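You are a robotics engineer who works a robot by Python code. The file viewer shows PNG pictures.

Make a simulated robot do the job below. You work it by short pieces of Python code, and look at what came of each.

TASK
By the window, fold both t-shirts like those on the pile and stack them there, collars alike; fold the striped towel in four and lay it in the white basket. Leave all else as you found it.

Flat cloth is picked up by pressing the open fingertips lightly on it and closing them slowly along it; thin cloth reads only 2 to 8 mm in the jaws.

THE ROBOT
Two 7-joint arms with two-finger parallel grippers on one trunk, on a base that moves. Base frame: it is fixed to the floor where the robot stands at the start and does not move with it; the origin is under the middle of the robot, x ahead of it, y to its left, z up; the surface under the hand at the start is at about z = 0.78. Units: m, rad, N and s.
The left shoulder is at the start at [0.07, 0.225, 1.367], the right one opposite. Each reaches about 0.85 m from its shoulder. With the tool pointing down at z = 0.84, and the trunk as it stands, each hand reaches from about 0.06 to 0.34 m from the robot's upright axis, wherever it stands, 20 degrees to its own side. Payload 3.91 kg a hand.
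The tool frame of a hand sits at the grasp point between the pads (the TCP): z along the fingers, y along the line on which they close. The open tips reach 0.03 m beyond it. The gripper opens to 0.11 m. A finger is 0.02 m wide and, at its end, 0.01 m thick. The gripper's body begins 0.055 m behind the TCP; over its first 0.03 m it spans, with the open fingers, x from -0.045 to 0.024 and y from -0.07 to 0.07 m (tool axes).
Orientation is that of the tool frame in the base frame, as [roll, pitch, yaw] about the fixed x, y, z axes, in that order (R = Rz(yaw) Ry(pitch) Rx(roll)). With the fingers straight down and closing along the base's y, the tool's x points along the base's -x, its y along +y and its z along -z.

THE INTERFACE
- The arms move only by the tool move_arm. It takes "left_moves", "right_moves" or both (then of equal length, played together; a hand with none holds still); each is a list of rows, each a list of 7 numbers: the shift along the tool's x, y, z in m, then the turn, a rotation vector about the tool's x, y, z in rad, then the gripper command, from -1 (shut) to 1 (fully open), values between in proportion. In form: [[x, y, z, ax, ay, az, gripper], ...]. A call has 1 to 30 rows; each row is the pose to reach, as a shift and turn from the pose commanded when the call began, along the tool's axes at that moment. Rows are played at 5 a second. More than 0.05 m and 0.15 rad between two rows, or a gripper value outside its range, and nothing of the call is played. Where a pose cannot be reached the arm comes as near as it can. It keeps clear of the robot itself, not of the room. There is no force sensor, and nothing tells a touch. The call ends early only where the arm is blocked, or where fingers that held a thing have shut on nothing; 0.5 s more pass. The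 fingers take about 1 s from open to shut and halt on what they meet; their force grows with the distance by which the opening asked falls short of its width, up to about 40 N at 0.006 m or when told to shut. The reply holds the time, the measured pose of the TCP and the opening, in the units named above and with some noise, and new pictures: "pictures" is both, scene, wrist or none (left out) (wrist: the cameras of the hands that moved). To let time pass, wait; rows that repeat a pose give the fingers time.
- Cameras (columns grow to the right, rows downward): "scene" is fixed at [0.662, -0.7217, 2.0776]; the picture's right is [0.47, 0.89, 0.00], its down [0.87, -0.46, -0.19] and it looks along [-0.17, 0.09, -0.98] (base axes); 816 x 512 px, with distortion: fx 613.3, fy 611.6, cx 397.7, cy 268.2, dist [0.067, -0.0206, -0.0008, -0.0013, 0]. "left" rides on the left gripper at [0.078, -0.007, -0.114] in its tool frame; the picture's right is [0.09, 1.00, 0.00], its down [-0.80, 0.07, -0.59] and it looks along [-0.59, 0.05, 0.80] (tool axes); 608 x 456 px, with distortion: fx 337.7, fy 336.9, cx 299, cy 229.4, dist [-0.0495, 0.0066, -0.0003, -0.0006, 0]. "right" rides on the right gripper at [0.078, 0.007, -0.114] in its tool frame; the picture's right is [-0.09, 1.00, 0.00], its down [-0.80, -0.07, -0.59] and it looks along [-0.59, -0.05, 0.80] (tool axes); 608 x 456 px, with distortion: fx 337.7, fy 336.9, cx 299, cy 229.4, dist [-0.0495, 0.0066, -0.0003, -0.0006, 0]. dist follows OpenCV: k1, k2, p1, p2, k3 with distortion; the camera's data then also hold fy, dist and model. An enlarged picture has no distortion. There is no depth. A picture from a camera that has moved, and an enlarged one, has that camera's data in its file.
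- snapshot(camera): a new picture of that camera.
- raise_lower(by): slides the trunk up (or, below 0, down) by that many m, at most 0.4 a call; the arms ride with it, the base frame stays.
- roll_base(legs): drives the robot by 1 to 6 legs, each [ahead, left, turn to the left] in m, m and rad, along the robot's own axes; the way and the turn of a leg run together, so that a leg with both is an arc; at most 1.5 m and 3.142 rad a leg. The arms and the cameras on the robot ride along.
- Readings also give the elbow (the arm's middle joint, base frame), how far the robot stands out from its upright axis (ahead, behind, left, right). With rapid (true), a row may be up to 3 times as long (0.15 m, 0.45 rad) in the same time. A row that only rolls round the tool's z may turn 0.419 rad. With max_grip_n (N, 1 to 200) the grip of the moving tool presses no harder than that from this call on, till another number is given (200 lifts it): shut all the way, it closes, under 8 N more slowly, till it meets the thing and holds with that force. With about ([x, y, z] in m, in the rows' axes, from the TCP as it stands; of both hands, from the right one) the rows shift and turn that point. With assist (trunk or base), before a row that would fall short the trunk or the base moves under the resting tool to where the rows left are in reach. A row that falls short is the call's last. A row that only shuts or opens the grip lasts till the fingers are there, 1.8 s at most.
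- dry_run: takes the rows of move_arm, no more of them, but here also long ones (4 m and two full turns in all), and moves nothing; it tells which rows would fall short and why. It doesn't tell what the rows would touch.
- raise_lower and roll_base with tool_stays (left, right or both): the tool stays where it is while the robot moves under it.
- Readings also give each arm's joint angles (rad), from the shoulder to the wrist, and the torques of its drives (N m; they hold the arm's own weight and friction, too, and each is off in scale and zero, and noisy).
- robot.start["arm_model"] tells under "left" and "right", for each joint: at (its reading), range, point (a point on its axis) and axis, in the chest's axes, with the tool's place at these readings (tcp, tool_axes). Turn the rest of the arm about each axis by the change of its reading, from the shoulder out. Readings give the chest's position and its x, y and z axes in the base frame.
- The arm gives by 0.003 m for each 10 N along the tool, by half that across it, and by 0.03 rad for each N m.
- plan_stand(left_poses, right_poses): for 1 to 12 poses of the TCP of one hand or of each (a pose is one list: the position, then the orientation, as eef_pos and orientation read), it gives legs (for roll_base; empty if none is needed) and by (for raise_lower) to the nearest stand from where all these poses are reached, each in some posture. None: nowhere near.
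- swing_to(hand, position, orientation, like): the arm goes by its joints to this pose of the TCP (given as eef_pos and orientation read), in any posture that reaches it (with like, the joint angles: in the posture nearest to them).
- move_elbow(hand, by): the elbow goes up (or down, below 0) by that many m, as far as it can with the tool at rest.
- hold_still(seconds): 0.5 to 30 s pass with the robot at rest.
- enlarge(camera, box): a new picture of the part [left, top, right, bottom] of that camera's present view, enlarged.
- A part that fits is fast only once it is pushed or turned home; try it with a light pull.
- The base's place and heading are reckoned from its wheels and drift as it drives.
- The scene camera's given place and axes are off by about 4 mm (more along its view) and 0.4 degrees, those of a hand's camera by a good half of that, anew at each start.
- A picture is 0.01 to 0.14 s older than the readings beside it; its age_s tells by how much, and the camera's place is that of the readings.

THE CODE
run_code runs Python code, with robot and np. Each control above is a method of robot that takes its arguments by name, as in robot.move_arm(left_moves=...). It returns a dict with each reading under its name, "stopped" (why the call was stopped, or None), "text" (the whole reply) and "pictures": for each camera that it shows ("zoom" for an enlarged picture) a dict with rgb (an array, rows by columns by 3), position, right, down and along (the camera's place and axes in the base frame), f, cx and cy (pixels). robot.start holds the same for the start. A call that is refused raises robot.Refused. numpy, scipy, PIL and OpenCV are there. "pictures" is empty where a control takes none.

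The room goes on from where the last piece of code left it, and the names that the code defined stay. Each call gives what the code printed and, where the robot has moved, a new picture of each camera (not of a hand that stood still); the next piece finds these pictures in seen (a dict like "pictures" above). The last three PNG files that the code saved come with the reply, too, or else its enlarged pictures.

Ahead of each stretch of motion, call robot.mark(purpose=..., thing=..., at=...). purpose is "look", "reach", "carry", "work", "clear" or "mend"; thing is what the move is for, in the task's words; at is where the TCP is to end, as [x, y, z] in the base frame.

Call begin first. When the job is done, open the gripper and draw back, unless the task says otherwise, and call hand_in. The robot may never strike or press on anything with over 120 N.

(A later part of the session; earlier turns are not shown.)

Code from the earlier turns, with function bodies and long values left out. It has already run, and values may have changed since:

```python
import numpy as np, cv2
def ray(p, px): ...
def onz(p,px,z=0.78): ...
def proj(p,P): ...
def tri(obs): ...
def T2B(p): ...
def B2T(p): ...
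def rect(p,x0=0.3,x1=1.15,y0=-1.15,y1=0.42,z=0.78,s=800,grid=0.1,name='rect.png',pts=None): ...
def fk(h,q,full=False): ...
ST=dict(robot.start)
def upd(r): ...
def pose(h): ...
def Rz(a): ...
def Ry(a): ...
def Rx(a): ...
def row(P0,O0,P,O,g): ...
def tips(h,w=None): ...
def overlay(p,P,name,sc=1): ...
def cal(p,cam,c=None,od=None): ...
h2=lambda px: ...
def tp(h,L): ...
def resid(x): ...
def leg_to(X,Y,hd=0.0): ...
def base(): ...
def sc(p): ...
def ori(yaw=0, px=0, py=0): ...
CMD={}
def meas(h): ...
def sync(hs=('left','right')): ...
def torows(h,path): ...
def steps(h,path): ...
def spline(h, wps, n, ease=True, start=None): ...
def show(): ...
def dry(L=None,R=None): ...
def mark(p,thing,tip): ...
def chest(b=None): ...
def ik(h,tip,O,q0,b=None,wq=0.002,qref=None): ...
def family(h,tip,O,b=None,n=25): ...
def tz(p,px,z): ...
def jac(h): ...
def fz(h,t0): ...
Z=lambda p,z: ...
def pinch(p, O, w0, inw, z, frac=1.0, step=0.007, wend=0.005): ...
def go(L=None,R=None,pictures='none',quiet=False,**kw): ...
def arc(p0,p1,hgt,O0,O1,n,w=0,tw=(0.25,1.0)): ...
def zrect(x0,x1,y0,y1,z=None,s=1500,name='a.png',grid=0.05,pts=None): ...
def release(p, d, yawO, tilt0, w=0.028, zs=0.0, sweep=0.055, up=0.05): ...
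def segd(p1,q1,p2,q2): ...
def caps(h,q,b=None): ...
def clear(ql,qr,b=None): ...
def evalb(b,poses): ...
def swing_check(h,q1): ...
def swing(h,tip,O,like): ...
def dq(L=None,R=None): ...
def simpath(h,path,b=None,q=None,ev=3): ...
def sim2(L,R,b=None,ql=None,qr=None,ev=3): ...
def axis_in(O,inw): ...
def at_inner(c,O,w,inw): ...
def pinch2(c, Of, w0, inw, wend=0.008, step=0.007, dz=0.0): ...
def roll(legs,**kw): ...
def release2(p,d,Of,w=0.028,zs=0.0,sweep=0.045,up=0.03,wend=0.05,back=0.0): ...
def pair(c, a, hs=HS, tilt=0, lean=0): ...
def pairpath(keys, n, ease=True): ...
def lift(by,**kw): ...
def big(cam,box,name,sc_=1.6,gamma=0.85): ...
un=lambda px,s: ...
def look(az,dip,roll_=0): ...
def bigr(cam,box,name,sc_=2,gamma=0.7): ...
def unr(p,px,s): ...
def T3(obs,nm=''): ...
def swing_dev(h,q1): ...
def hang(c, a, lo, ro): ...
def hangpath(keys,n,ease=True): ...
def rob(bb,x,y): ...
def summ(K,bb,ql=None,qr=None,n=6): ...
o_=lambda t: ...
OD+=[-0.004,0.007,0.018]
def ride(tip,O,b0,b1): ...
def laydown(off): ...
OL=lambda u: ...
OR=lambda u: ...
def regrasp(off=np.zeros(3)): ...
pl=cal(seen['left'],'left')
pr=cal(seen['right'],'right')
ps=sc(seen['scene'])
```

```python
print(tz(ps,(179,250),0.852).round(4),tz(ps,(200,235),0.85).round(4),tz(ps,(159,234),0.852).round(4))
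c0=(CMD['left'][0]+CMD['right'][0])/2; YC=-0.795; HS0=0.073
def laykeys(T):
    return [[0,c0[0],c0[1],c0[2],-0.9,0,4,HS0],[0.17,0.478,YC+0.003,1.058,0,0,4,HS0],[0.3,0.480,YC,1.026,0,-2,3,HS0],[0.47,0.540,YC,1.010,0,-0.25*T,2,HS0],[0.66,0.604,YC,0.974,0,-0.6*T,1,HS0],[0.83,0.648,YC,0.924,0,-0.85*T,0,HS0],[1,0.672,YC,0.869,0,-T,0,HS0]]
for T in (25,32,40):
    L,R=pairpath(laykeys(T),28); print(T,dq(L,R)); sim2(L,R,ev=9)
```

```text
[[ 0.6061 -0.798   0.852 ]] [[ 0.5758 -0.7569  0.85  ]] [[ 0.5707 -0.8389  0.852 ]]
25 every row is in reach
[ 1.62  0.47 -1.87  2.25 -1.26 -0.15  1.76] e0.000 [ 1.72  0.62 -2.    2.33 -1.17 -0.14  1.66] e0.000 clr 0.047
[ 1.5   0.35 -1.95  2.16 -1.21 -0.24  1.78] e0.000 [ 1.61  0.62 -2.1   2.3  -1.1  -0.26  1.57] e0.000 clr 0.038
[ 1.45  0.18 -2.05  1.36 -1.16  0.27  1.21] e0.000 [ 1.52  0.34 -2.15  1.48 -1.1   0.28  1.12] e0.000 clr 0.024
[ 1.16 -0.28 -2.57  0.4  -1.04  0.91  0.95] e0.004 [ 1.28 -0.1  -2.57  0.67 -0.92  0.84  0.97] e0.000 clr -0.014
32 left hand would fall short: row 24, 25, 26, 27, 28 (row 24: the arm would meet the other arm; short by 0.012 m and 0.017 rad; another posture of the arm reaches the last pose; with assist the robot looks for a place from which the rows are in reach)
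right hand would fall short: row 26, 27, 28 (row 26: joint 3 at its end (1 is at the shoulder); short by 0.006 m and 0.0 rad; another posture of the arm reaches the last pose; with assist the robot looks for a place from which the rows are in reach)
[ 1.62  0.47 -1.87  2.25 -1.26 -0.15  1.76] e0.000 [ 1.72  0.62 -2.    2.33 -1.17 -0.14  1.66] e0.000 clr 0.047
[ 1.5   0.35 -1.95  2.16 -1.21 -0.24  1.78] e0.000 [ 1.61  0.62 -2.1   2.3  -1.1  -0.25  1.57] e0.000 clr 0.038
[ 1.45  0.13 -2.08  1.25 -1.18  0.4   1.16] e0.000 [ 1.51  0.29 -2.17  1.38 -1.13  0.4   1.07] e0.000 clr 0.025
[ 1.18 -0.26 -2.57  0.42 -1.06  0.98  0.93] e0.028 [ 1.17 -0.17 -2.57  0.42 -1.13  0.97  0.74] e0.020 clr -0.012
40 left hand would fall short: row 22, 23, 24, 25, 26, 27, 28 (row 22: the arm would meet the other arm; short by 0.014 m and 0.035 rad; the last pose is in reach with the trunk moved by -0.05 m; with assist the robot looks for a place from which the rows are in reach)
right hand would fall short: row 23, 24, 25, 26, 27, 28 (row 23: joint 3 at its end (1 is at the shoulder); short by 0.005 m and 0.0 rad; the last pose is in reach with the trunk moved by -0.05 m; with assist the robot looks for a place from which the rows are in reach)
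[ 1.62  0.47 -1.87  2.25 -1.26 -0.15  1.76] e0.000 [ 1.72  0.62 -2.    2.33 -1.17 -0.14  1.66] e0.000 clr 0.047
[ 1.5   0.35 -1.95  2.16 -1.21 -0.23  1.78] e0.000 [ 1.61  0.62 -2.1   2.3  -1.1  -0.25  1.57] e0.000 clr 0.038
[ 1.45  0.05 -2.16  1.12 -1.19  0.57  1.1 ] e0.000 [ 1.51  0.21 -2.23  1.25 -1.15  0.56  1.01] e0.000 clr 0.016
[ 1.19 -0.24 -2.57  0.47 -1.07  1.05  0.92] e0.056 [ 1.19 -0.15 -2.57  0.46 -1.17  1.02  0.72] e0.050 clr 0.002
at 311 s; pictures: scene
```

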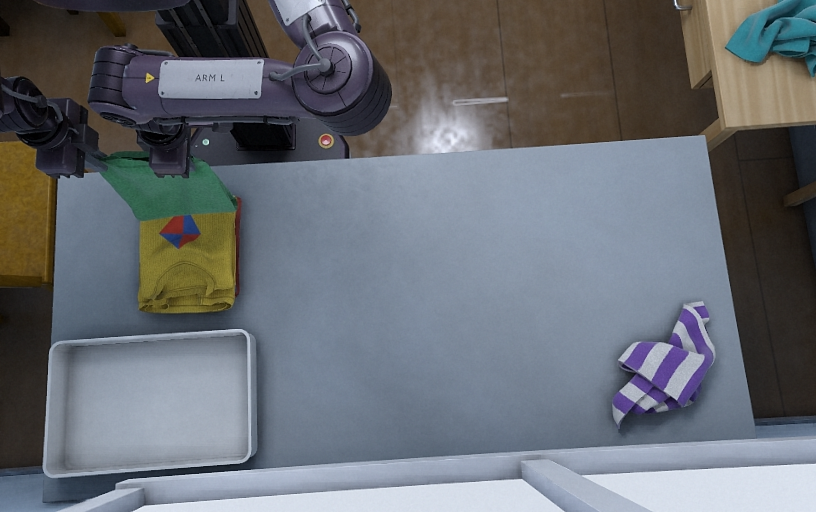

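```python
OD=np.array([OD[0]+0.008,OD[1]-0.001,OD[2]])
DZ=0.065
k1=[[0,c0[0],c0[1],c0[2],-0.9,0,4,HS0],[1,0.479,YC,1.024+DZ,0,0,4,HS0]]
def laykeys(T,dz=0):
    return [[0,0.479,YC,1.024+dz,0,0,4,HS0],[0.25,0.540,YC,1.008+dz,0,-0.25*T,3,HS0],[0.52,0.604,YC,0.973+dz,0,-0.6*T,2,HS0],[0.77,0.648,YC,0.924+dz,0,-0.85*T,1,HS0],[1,0.672,YC,0.869+dz,0,-T,1,HS0]]
L1,R1=pairpath(k1,5)
for T in (32,37):
    L,R=pairpath(laykeys(T,DZ),15)
    L3=release2(L[-1][0],[1,0],lambda k: ori(-90,px=-T*k,py=-1),sweep=0.045,up=0.045,wend=0.05)
    R3=release2(R[-1][0],[1,0],lambda k: ori(90,px=-T*k,py=1),sweep=0.045,up=0.045,wend=0.05)
    print(T,dq(L1+L+L3,R1+R+R3)); sim2(L1+L+L3,R1+R+R3,ev=5)
```

```text
32 left hand would fall short: row 20 (row 20: joint 3 at its end (1 is at the shoulder); short by 0.006 m and 0.0 rad; another posture of the arm reaches the last pose; with assist the robot looks for a place from which the rows are in reach)
[ 1.63  0.47 -1.87  2.25 -1.26 -0.13  1.75] e0.000 [ 1.73  0.62 -1.99  2.33 -1.17 -0.13  1.65] e0.000 clr 0.047
[ 1.64  0.39 -1.82  2.28 -1.29 -0.1   1.88] e0.000 [ 1.77  0.69 -1.99  2.42 -1.19 -0.1   1.66] e0.000 clr 0.046
[ 1.6   0.37 -1.88  1.82 -1.26  0.19  1.46] e0.000 [ 1.71  0.57 -2.02  1.94 -1.19  0.22  1.33] e0.000 clr 0.036
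[ 1.5   0.01 -2.17  1.04 -1.24  0.66  1.03] e0.000 [ 1.56  0.17 -2.24  1.17 -1.2   0.65  0.95] e0.000 clr 0.010
[ 1.38 -0.17 -2.41  0.7  -1.12  0.86  0.97] e0.000 [ 1.42  0.01 -2.39  0.85 -1.12  0.78  0.88] e0.000 clr -0.006
[ 1.53  0.08 -2.28  1.27 -0.86  0.16  1.28] e0.000 [ 1.55  0.27 -2.29  1.37 -0.84  0.13  1.14] e0.000 clr 0.026
[ 1.63  0.1  -2.24  1.3  -0.92  0.23  1.27] e0.000 [ 1.65  0.28 -2.26  1.4  -0.9   0.19  1.14] e0.000 clr 0.026
37 left hand would fall short: row 18, 19, 20 (row 18: the arm would meet the other arm; short by 0.009 m and 0.017 rad; another posture of the arm reaches the last pose; with assist the robot looks for a place from which the rows are in reach)
right hand would fall short: row 18, 19, 20 (row 18: the arm would meet the other arm; short by 0.009 m and 0.017 rad; another posture of the arm reaches the last pose; with assist the robot looks for a place from which the rows are in reach)
[ 1.63  0.47 -1.87  2.25 -1.26 -0.13  1.75] e0.000 [ 1.73  0.62 -1.99  2.33 -1.17 -0.13  1.65] e0.000 clr 0.047
[ 1.64  0.4  -1.82  2.28 -1.29 -0.09  1.88] e0.000 [ 1.77  0.69 -1.99  2.42 -1.19 -0.09  1.66] e0.000 clr 0.046
[ 1.6   0.36 -1.88  1.79 -1.27  0.23  1.44] e0.000 [ 1.7   0.55 -2.02  1.9  -1.2   0.26  1.31] e0.000 clr 0.036
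[ 1.53 -0.08 -2.34  0.95 -1.17  0.88  1.03] e0.000 [ 1.56  0.08 -2.36  1.07 -1.18  0.83  0.92] e0.000 clr -0.004
[ 1.31 -0.26 -2.57  0.52 -1.15  1.07  0.9 ] e0.004 [ 1.39 -0.1  -2.57  0.71 -1.08  1.01  0.86] e0.000 clr -0.021
[ 1.56  0.06 -2.32  1.28 -0.82  0.19  1.31] e0.000 [ 1.6   0.22 -2.38  1.39 -0.76  0.17  1.21] e0.000 clr 0.026
[ 1.65  0.08 -2.29  1.31 -0.88  0.25  1.31] e0.000 [ 1.7   0.24 -2.36  1.42 -0.82  0.24  1.2 ] e0.000 clr 0.026
at 311 s; pictures: scene
```

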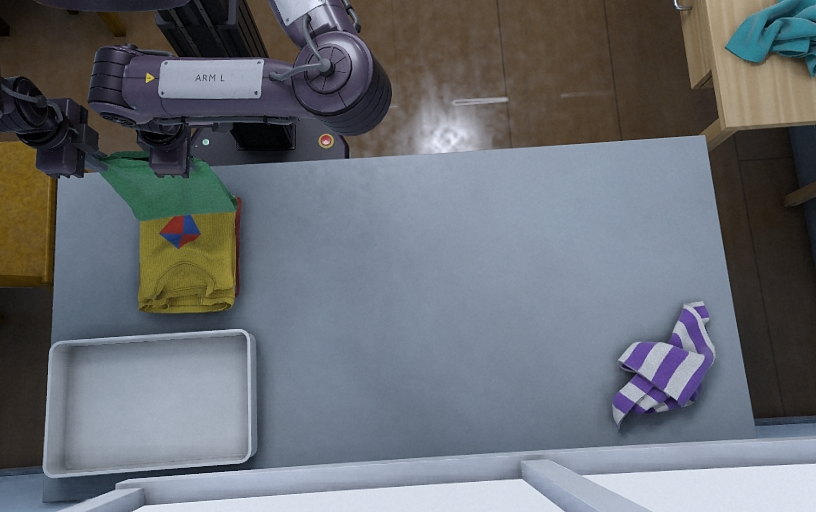

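```python
T=29
def laykeys(T,dz=0):
    return [[0,0.479,YC,1.024+dz,0,0,4,HS0],[0.25,0.540,YC,1.008+dz,0,-0.25*T,3,HS0],[0.52,0.604,YC,0.973+dz,0,-0.6*T,2.5,HS0],[0.77,0.648,YC,0.924+dz,0,-0.85*T,2,HS0],[1,0.672,YC,0.869+dz,0,-T,2,HS0]]
L,R=pairpath(laykeys(T,DZ),15)
t=dq(L1+L,R1+R); print(t)
if 'every row' in t:
    go(L1,R1,quiet=True); lift(-DZ); show()
```

```text
every row is in reach
stopped None base [ 0.2169 -0.7525 -0.8957  1.3625]
left tip [ 0.4786 -0.7234  1.0248] err mm [0. 0. 0.] rot [0. 0. 0.] w 0.0067 q [1.7, 0.349, -1.859, 2.347, -1.253, -0.112, 1.983] tq [11.72, -0.78, 6.53, -0.44, 0.17, -0.08, -0.13] elb [ 0.58 -0.45  1.39]
right tip [ 0.4784 -0.8684  1.0243] err mm [0. 0. 0.] rot [0. 0. 0.] w 0.007 q [1.773, 0.681, -1.979, 2.496, -1.204, -0.14, 1.738] tq [13.27, 0.33, 3.46, 0.45, 0.15, -0.08, -0.1] elb [ 0.52 -1.16  1.4 ]
at 314 s; pictures: scene, right, left
```

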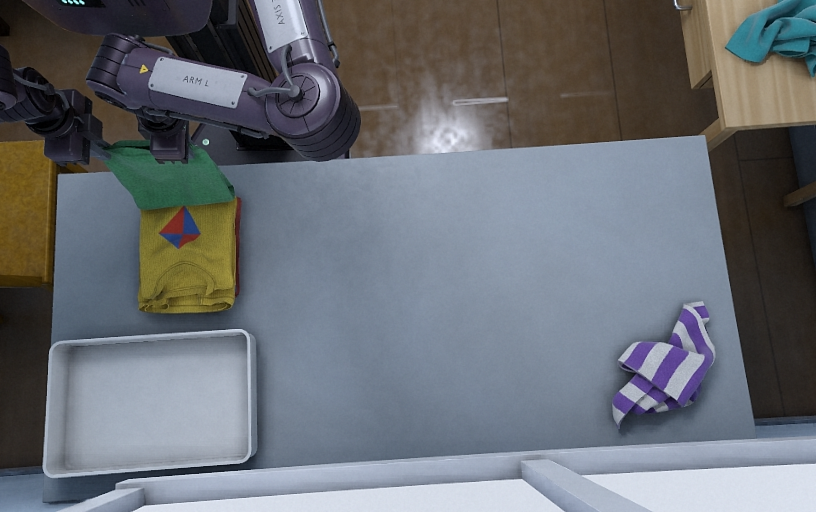

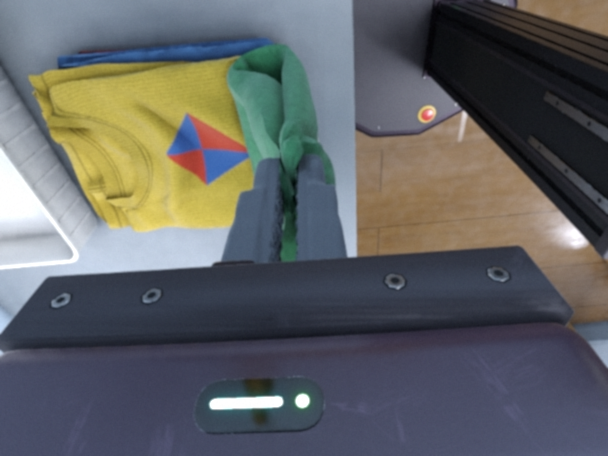

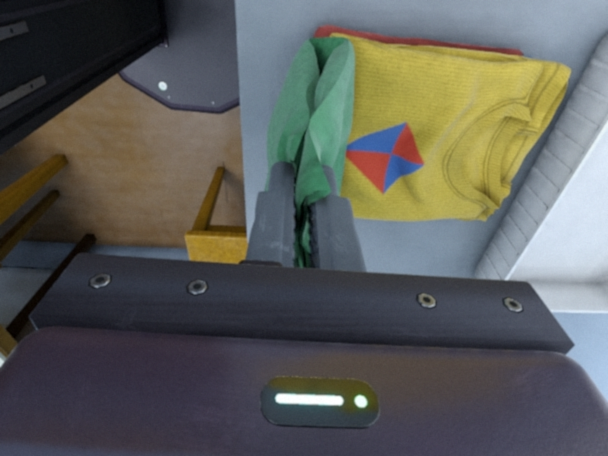

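```python
pl=cal(seen['left'],'left'); pr=cal(seen['right'],'right')
print(tz(pl,(311,39),0.85).round(3),tz(pl,(352,40),0.85).round(3),tz(pr,(286,45),0.85).round(3),tz(pr,(229,70),0.85).round(3))
L,R=pairpath(laykeys(T,0),17); t=dq(L,R); print(t)
if 'every row' in t: go(L,R)
```

```text
[[ 0.484 -0.695  0.85 ]] [[ 0.518 -0.692  0.85 ]] [[ 0.481 -0.888  0.85 ]] [[ 0.532 -0.873  0.85 ]]
every row is in reach
left tip [ 0.6723 -0.7205  0.8681] err mm [ 0.3  1.5 -0.9] rot [-0.002 -0.004 -0.   ] w 0.0067 q [1.407, -0.14, -2.431, 0.77, -1.052, 0.89, 1.028] tq [19.83, -1.39, 3.65, -3.48, -0.5, 0.28, -0.16] elb [ 0.58 -0.59  1.3 ]
right tip [ 0.6727 -0.8684  0.8685] err mm [ 0.7 -0.4 -0.5] rot [ 0.    -0.002 -0.002] w 0.007 q [1.386, 0.024, -2.302, 0.799, -1.223, 0.74, 0.782] tq [24.45, 0.24, 2.44, -2.57, -0.55, 0.31, -0.02] elb [ 0.58 -0.98  1.3 ]
at 320 s; pictures: scene, right, left
```

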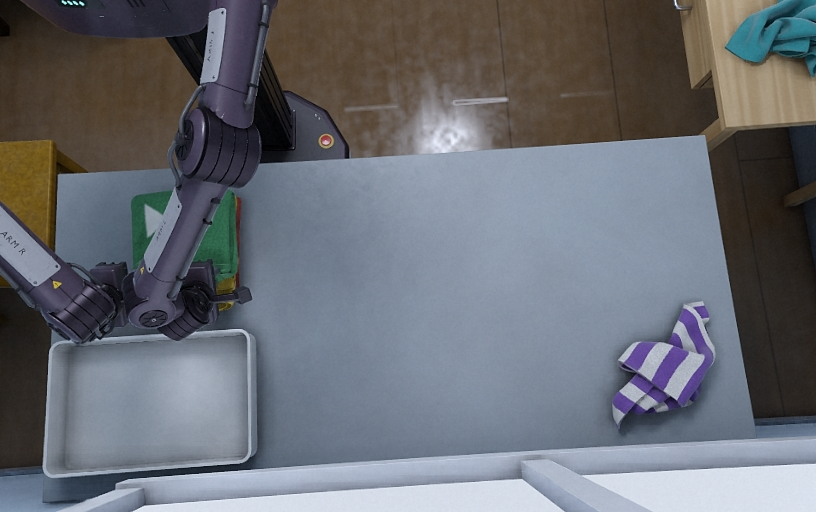

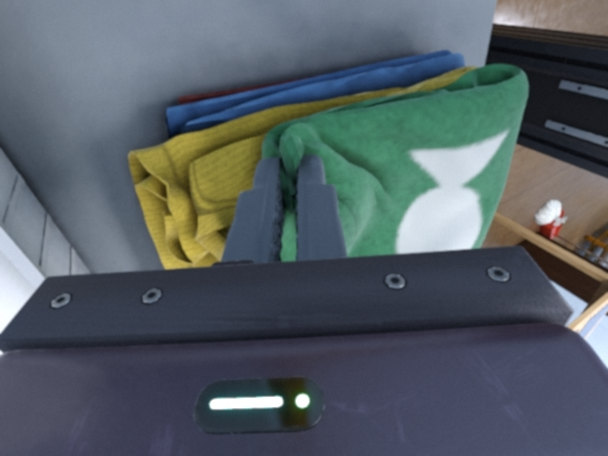

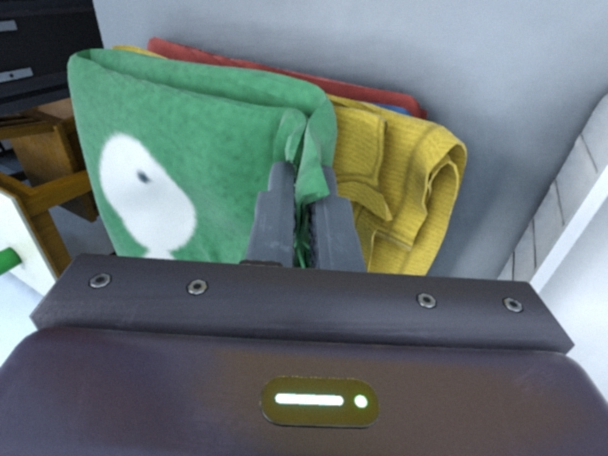

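```python
print(base()); show()
pl=cal(seen['left'],'left'); pr=cal(seen['right'],'right')
for z in (0.85,0.86,0.87):
    print(z,'near +Y',tz(pl,(72,57),z).round(3),'near -Y',tz(pr,(524,72),z).round(3),'side +Y',tz(pl,(250,70),z).round(3),'side -Y',tz(pr,(330,110),z).round(3))
big('scene',[100,150,280,340],'a.png',1.3)
```

```text
[ 0.2169 -0.7525 -0.8957  1.3638]
left tip [ 0.6723 -0.7205  0.8681] err mm [ 0.3  1.5 -0.9] rot [-0.002 -0.004 -0.   ] w 0.0067 q [1.407, -0.14, -2.431, 0.77, -1.052, 0.89, 1.028] tq [19.83, -1.39, 3.65, -3.48, -0.5, 0.28, -0.16] elb [ 0.58 -0.59  1.3 ]
right tip [ 0.6727 -0.8684  0.8685] err mm [ 0.7 -0.4 -0.5] rot [ 0.    -0.002 -0.002] w 0.007 q [1.386, 0.024, -2.302, 0.799, -1.223, 0.74, 0.782] tq [24.45, 0.24, 2.44, -2.57, -0.55, 0.31, -0.02] elb [ 0.58 -0.98  1.3 ]
0.85 near +Y [[ 0.483 -0.7    0.85 ]] near -Y [[ 0.471 -0.874  0.85 ]] side +Y [[ 0.63  -0.682  0.85 ]] side -Y [[ 0.637 -0.886  0.85 ]]
0.86 near +Y [[ 0.5   -0.696  0.86 ]] near -Y [[ 0.489 -0.879  0.86 ]] side +Y [[ 0.637 -0.679  0.86 ]] side -Y [[ 0.644 -0.89   0.86 ]]
0.87 near +Y [[ 0.518 -0.691  0.87 ]] near -Y [[ 0.507 -0.884  0.87 ]] side +Y [[ 0.644 -0.675  0.87 ]] side -Y [[ 0.65  -0.894  0.87 ]]
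at 323 s; pictures: a.png
```

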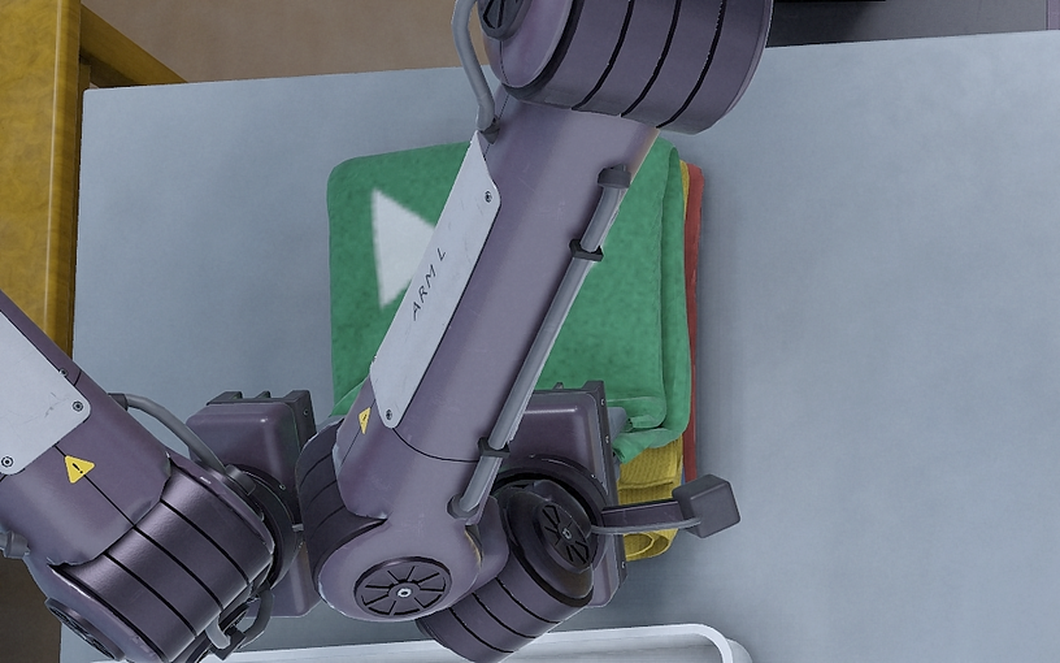

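```python
L3=release2(CMD['left'][0],[1,0],lambda k: ori(-90,px=-T*k,py=-2),zs=0.001,sweep=0.045,up=0.055,wend=0.05)
R3=release2(CMD['right'][0],[1,0],lambda k: ori(90,px=-T*k,py=2),zs=0.001,sweep=0.045,up=0.055,wend=0.05)
t=dq(L3,R3); print(t,steps('left',L3))
if 'every row' in t:
    mark('clear','green t-shirt',L3[-1][0]); go(L3,R3)
```

```text
every row is in reach (np.float64(0.027542013361408418), 0.10122909661567113)
left tip [ 0.728  -0.7202  0.9237] err mm [-1.   1.8 -1.3] rot [-0.005  0.006 -0.002] w 0.0498 q [1.604, 0.182, -2.135, 1.36, -0.99, 0.157, 1.229] tq [19.55, -1.0, 7.37, -2.06, -0.06, 0.04, -0.18] elb [ 0.59 -0.5   1.36]
right tip [ 0.73   -0.8682  0.9243] err mm [ 1.  -0.2 -0.7] rot [ 0.     0.004 -0.003] w 0.05 q [1.585, 0.372, -2.089, 1.429, -1.033, 0.096, 1.065] tq [22.29, -0.07, 4.58, -1.27, 0.04, 0.09, -0.08] elb [ 0.57 -1.08  1.36]
at 331 s; pictures: scene, right, left
```

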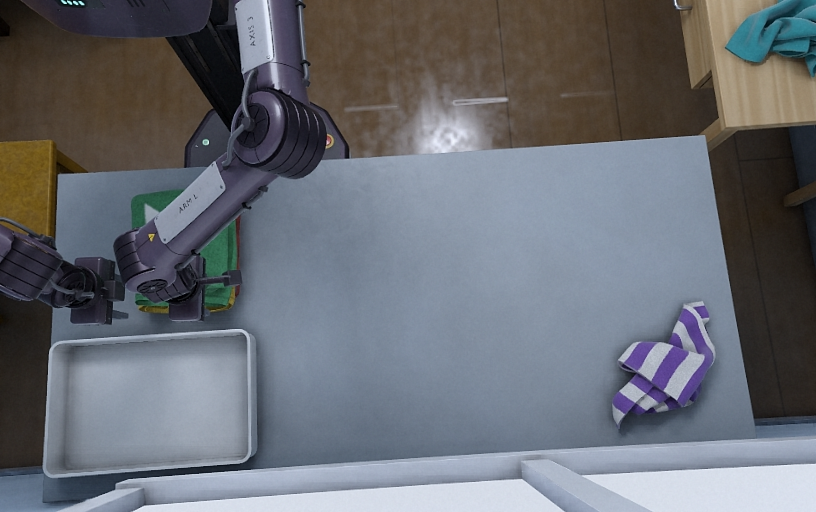

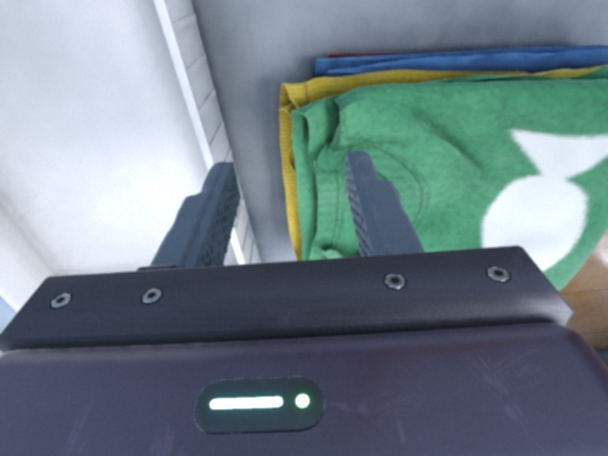

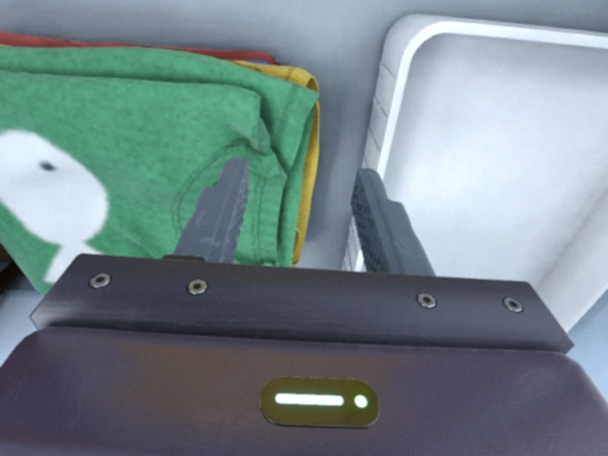

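```python
big('left',[120,30,360,270],'a.png',1.2);big('right',[250,30,490,270],'b.png',1.2)
p=zrect(0.72,1.05,0.0,0.33,s=3000,name='c.png',z=0.79)
```

```text
at 331 s; pictures: a.png, b.png, c.png
```

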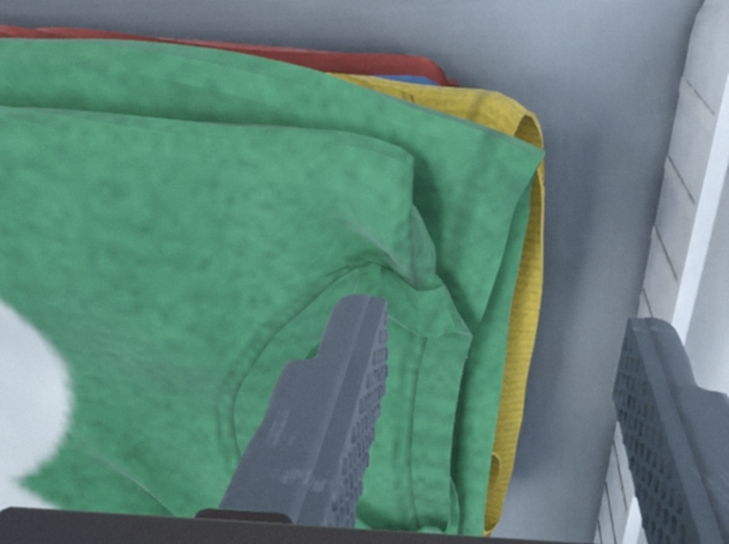

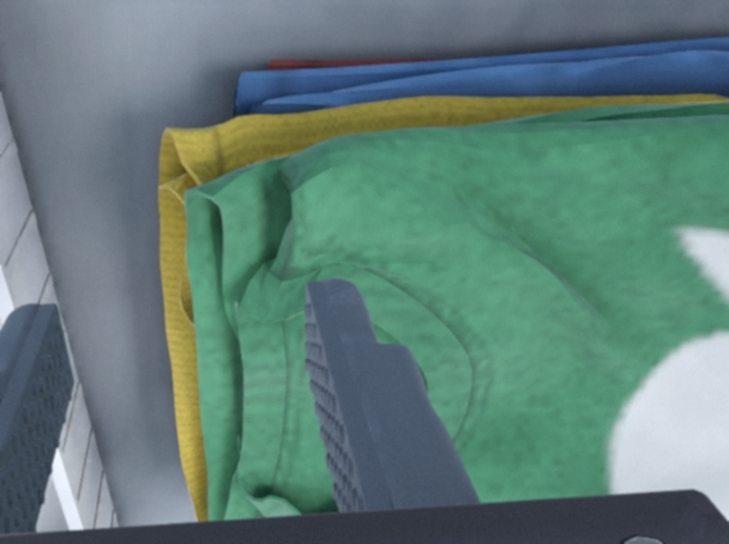

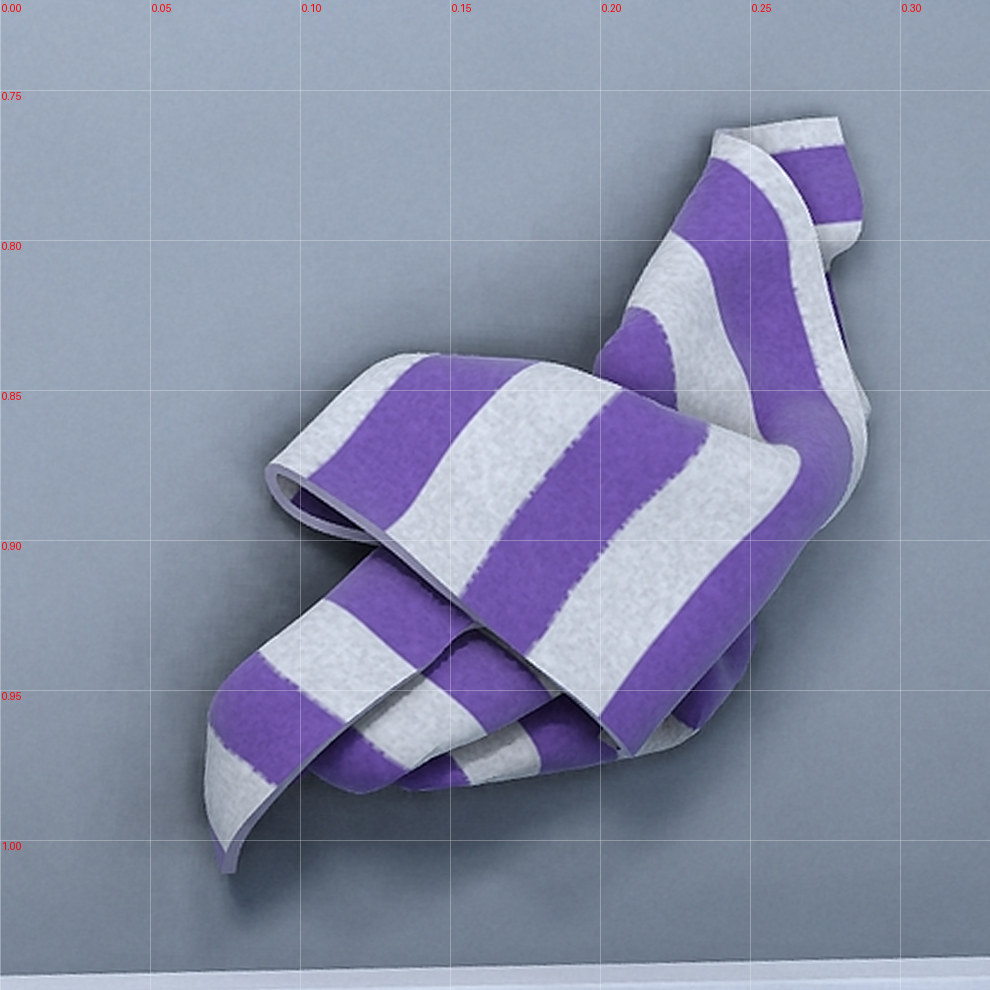

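```python
print(ST['stands out'],ST['trunk travel left (down, up)'])
mark('reach','striped towel',[0.82,0.12,0.925])
r=roll([leg_to(0.305,-0.02,17)])
```

```text
[0.57, 0.26, 0.34, 0.4] [-0.858, 0.082]
stopped None base [ 0.2985 -0.0361 17.1525  1.3639]
left tip [0.7752 0.1549 0.9238] err mm [0. 0. 0.] rot [0. 0. 0.] w 0.0498 q [1.604, 0.176, -2.136, 1.356, -0.993, 0.155, 1.23] tq [18.88, -0.14, 7.23, -1.68, 0.06, -0.11, -0.09] elb [0.58 0.32 1.36]
right tip [0.8218 0.0146 0.9244] err mm [0. 0. 0.] rot [0. 0. 0.] w 0.05 q [1.585, 0.374, -2.087, 1.429, -1.033, 0.096, 1.065] tq [22.93, 0.36, 4.64, -0.79, -0.03, -0.07, 0.03] elb [ 0.73 -0.23  1.36]
at 335 s; pictures: scene, right, left
```

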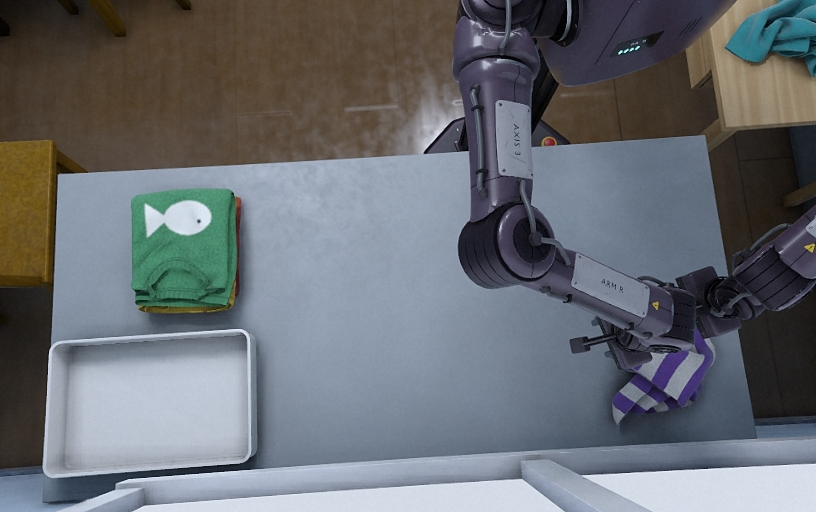

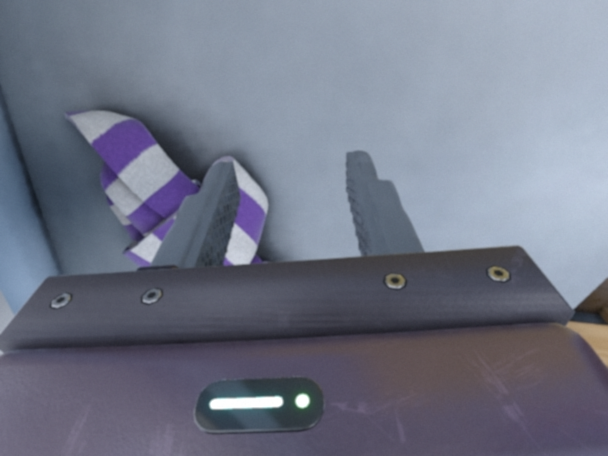

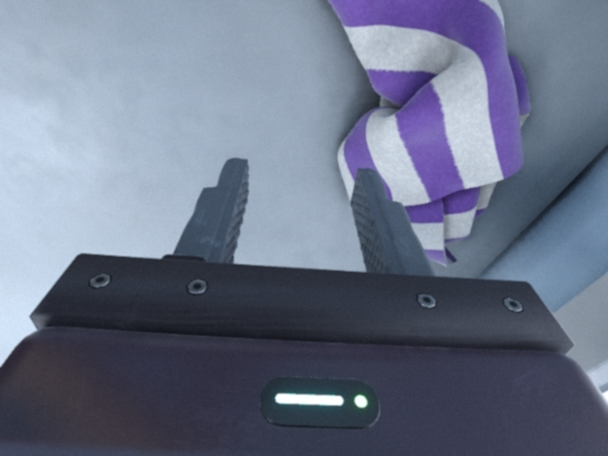

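```python
pl=cal(seen['left'],'left'); pr=cal(seen['right'],'right'); ps=sc(seen['scene'])
PL1,PR1=pl,pr
big('left',[310,0,600,280],'a.png',1.7);big('right',[40,90,290,280],'b.png',1.7);big('scene',[115,170,265,330],'c.png',1.2)
T3([(pr,(65,113)),(pl,(456,261))],'C')
```

```text
C [0.9945 0.0651 0.802 ] [array([-2.2,  0.6]), array([-1.5, -0.7])]
at 335 s; pictures: a.png, b.png, c.png
```

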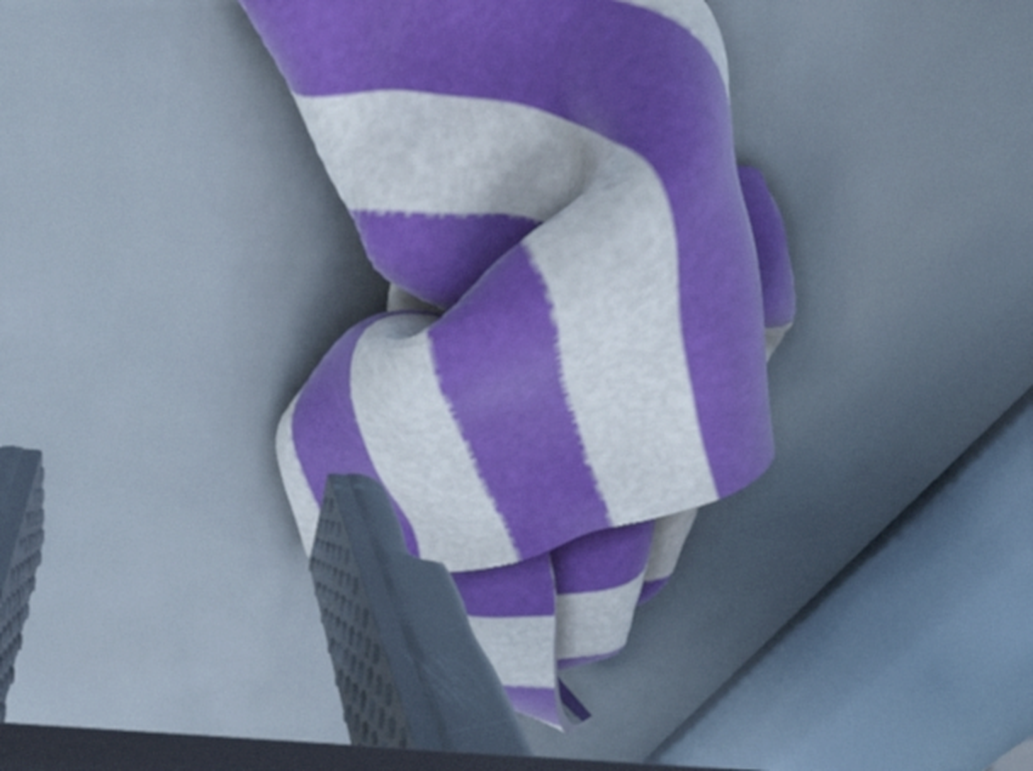

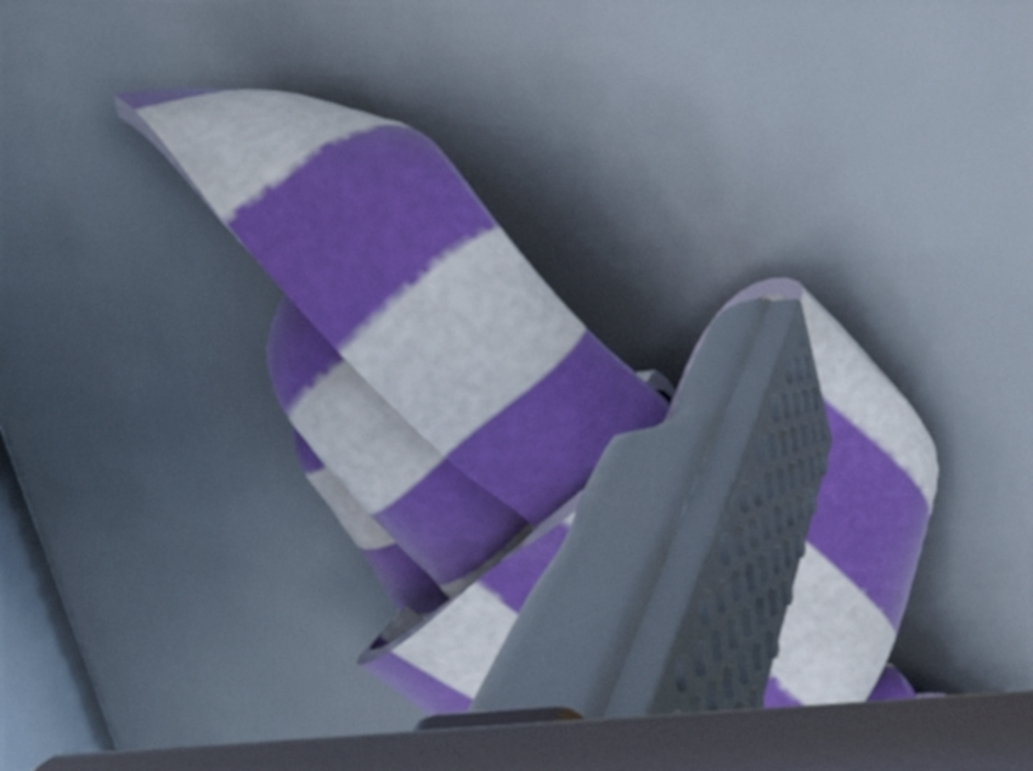

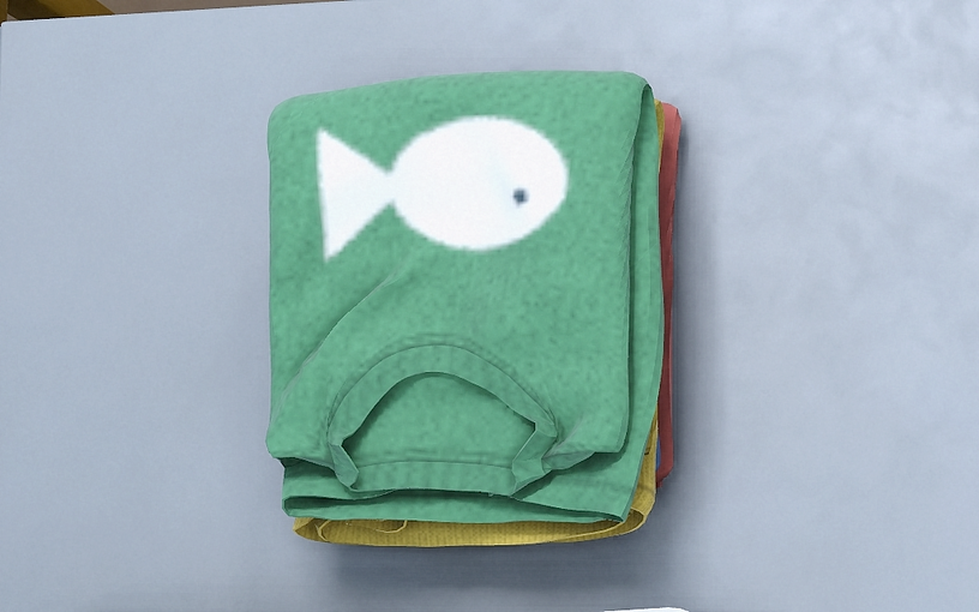

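```python
PS_T=p  # clear scene zoom of the towel, taken with the old offset
zl=cal(big('left',[310,0,600,280],'a.png',1.7),'left'); zr=cal(big('right',[40,90,290,280],'b.png',1.7),'right')
def rpx(u,v): return proj(PS_T,T2B([[0.72+v/3000,u/3000,0.79]]))[0]
obs=[((601,717),zl,(717,498)),((527,657),zl,(611,527)),((461,596),zl,(521,561)),((277,784),zr,(231,220)),((347,721),zr,(341,348)),((420,670),zr,(443,456)),((229,873),zr,(115,97)),
     ((671,232),zl,(297,95)),((630,307),zl,(356,212)),((621,387),zl,(432,333)),((711,424),zl,(523,243)),((258,650),zr,(497,228)),((326,599),zr,(586,331))]
def shifted(p,d):
    q=dict(p); q['position']=p['position']+T2B([d[0],d[1],0]); return q
from scipy.optimize import least_squares
def res(d):
    o=[]
    for s_,z_,w_ in obs:
        X,r_=tri([(shifted(PS_T,d),rpx(*s_)),(z_,np.array(w_)/1.7)]); o+=list(np.concatenate(r_))
    X,r_=tri([(shifted(PS_T,d),rpx(229,873)),(zr,np.array((115,97))/1.7),(zl,np.array((590,717))/1.7)]); o+=list(np.concatenate(r_))
    return np.array(o)
import scipy.optimize as so
s=so.minimize(lambda d:np.sum(np.sqrt(4+res(d)**2)),[-0.012,-0.007],method='Nelder-Mead',options=dict(xatol=2e-4,fatol=0.05)); print(s.x)
DT=s.x; PS_T2=shifted(PS_T,DT)
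for s_,z_,w_ in obs: T3([(PS_T2,rpx(*s_)),(z_,np.array(w_)/1.7)],str(s_))
for z in (0.785,0.80,0.815): print('A',tz(PS_T2,rpx(838,117),z).round(4),'foldA',tz(PS_T2,rpx(718,130),z).round(4))
```

```text
[-0.0161 -0.0074]
(601, 717) [0.9407 0.1732 0.8341] [array([-1. , -0.6]), array([ 1.6, -0.3])]
(527, 657) [0.9216 0.1513 0.8301] [array([-0.6, -0.4]), array([ 0.9, -0.1])]
(461, 596) [0.9025 0.1302 0.8313] [array([0.4, 0.4]), array([-0.7,  0.1])]
(277, 784) [0.9631 0.0731 0.8247] [array([ 0.4, -0.2]), array([-0.4, -1. ])]
(347, 721) [0.9425 0.0928 0.8321] [array([-0.,  0.]), array([0.1, 0.1])]
(420, 670) [0.9262 0.1178 0.8284] [array([-0.1,  0.1]), array([0.1, 0.1])]
(229, 873) [0.9941 0.0655 0.8   ] [array([-0.2,  0.1]), array([0.1, 0.4])]
(671, 232) [0.7826 0.2119 0.8003] [array([0.4, 0.6]), array([-1.1,  0. ])]
(630, 307) [0.8081 0.1948 0.8088] [array([0.7, 0.9]), array([-1.7,  0.1])]
(621, 387) [0.8352 0.1808 0.8335] [array([0.5, 0.5]), array([-1. ,  0.1])]
(711, 424) [0.8457 0.2093 0.8316] [array([-1.8, -1.5]), array([ 3.7, -0.8])]
(258, 650) [0.9199 0.0727 0.8084] [array([ 0.6, -0.4]), array([-0.7, -1.4])]
(326, 599) [0.9034 0.0965 0.8032] [array([ 0., -0.]), array([-0., -0.])]
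A [[0.7424 0.2744 0.785 ]] foldA [[0.7467 0.2343 0.785 ]]
A [[0.7441 0.267  0.8   ]] foldA [[0.7484 0.2273 0.8   ]]
A [[0.7458 0.2596 0.815 ]] foldA [[0.75   0.2204 0.815 ]]
at 335 s; pictures: a.png, b.png
```

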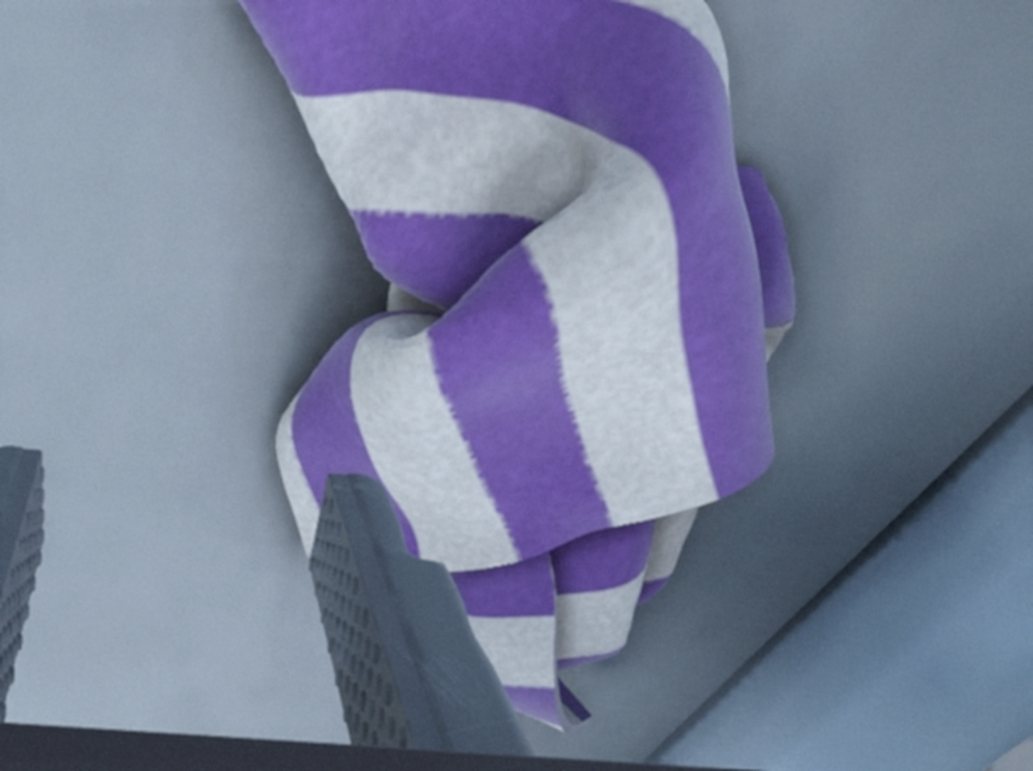

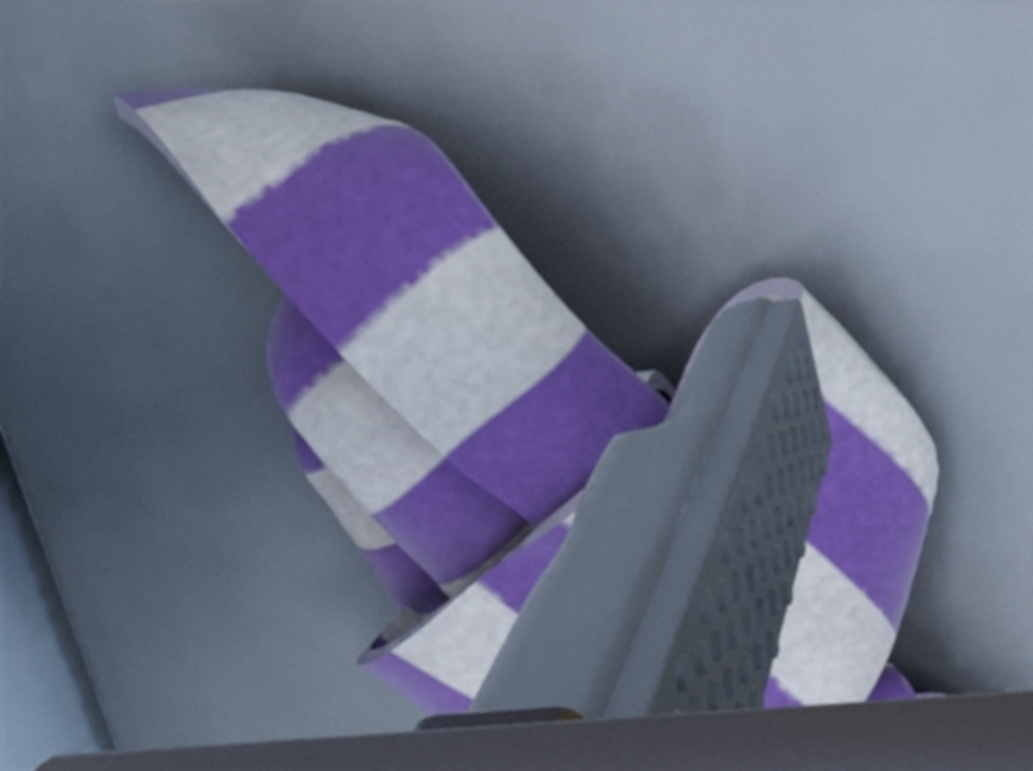

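```python
OD=np.array([OD[0]+DT[0],OD[1]+DT[1],OD[2]]); print(OD)
T3([(PS_T2,rpx(697,731)),(zl,np.array((793,324))/1.7)],'bulge beyond curl')
T3([(PS_T2,rpx(631,752)),(zl,np.array((773,462))/1.7),(zr,np.array((358,661))/1.7)],'curl outer')
T3([(PS_T2,rpx(486,731)),(zr,np.array((375,513))/1.7)],'2nd layer a')
T3([(PS_T2,rpx(563,692)),(zr,np.array((447,596))/1.7)],'2nd layer b')
T3([(PS_T2,rpx(540,770)),(zr,np.array((365,549))/1.7)],'3rd layer')
T3([(PS_T2,rpx(800,460)),(zl,np.array((655,165))/1.7)],'hump')
QREF={'left':np.array(ST['left_joint angles']),'right':np.array(ST['right_joint angles'])}
poses=[([0.76,0.262,0.782],ori(-84),[0.93,0.18,0.818],ori(141)),([0.76,0.262,0.86],ori(-84),[0.93,0.18,0.89],ori(141))]
for b in ([0.2985,-0.036,17,1.15],[0.2985,0.0,25,1.2],[0.2985,0.0,30,1.22],[0.29,0.0,35,1.25]):
    print(b)
    for e in evalb(np.array(b),poses): print('  e%.3f m %.2f %.2f clr %.3f'%e[:4],e[4].round(2),e[5].round(2))
big('scene',[410,40,630,200],'c.png',1.4,0.6)
```

```text
[-0.0106  0.0161  0.018 ]
bulge beyond curl [0.9466 0.2191 0.8007] [array([-1.5, -0.8]), array([ 2.5, -0.7])]
curl outer [0.9524 0.1868 0.8255] [array([-0.9, -0.5]), array([-1.5, -1.2]), array([-3.4,  1.5])]
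2nd layer a [0.9459 0.1431 0.8196] [array([ 0.6, -0.7]), array([-1.1, -1.2])]
2nd layer b [0.9335 0.1702 0.8144] [array([ 0.3, -0.4]), array([-0.7, -0.6])]
3rd layer [0.9585 0.1694 0.8013] [array([ 2. , -2.4]), array([-3.7, -3.7])]
hump [0.8583 0.235  0.8395] [array([-0.5, -0.3]), array([ 1. , -0.3])]
[0.2985, -0.036, 17, 1.15]
  e0.028 m 0.34 0.00 clr 0.033 [ 1.82  0.41 -2.22  1.5  -1.04  0.27  0.89] [ 1.62 -0.37 -2.57  0.39 -0.99  0.91  0.46]
  e0.026 m 0.29 0.00 clr 0.029 [ 1.96  0.45 -2.15  1.55 -1.18  0.36  0.88] [ 1.77 -0.36 -2.57  0.46 -1.05  1.01  0.45]
[0.2985, 0.0, 25, 1.2]
  e0.000 m 0.34 0.00 clr 0.051 [ 1.68  0.09 -2.23  1.26 -0.98  0.29  0.89] [ 1.65 -0.1  -2.57  0.67 -0.86  0.79  0.57]
  e0.000 m 0.37 0.03 clr 0.049 [ 1.83  0.15 -2.14  1.37 -1.09  0.35  0.9 ] [ 1.82 -0.06 -2.54  0.79 -0.93  0.84  0.57]
[0.2985, 0.0, 30, 1.22]
  e0.000 m 0.30 0.11 clr 0.060 [ 1.62 -0.07 -2.27  1.1  -0.95  0.34  0.85] [ 1.64  0.07 -2.46  0.79 -0.9   0.64  0.54]
  e0.000 m 0.39 0.17 clr 0.059 [ 1.78 -0.01 -2.17  1.23 -1.06  0.39  0.86] [ 1.79  0.12 -2.39  0.89 -1.03  0.66  0.5 ]
[0.29, 0.0, 35, 1.25]
  e0.000 m 0.11 0.14 clr 0.068 [ 1.52 -0.3  -2.41  0.83 -0.88  0.48  0.82] [ 1.59  0.2  -2.43  0.82 -0.89  0.56  0.53]
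  e0.000 m 0.19 0.21 clr 0.067 [ 1.7  -0.21 -2.26  1.01 -0.99  0.47  0.81] [ 1.74  0.27 -2.36  0.94 -1.03  0.55  0.48]
at 335 s; pictures: c.png
```

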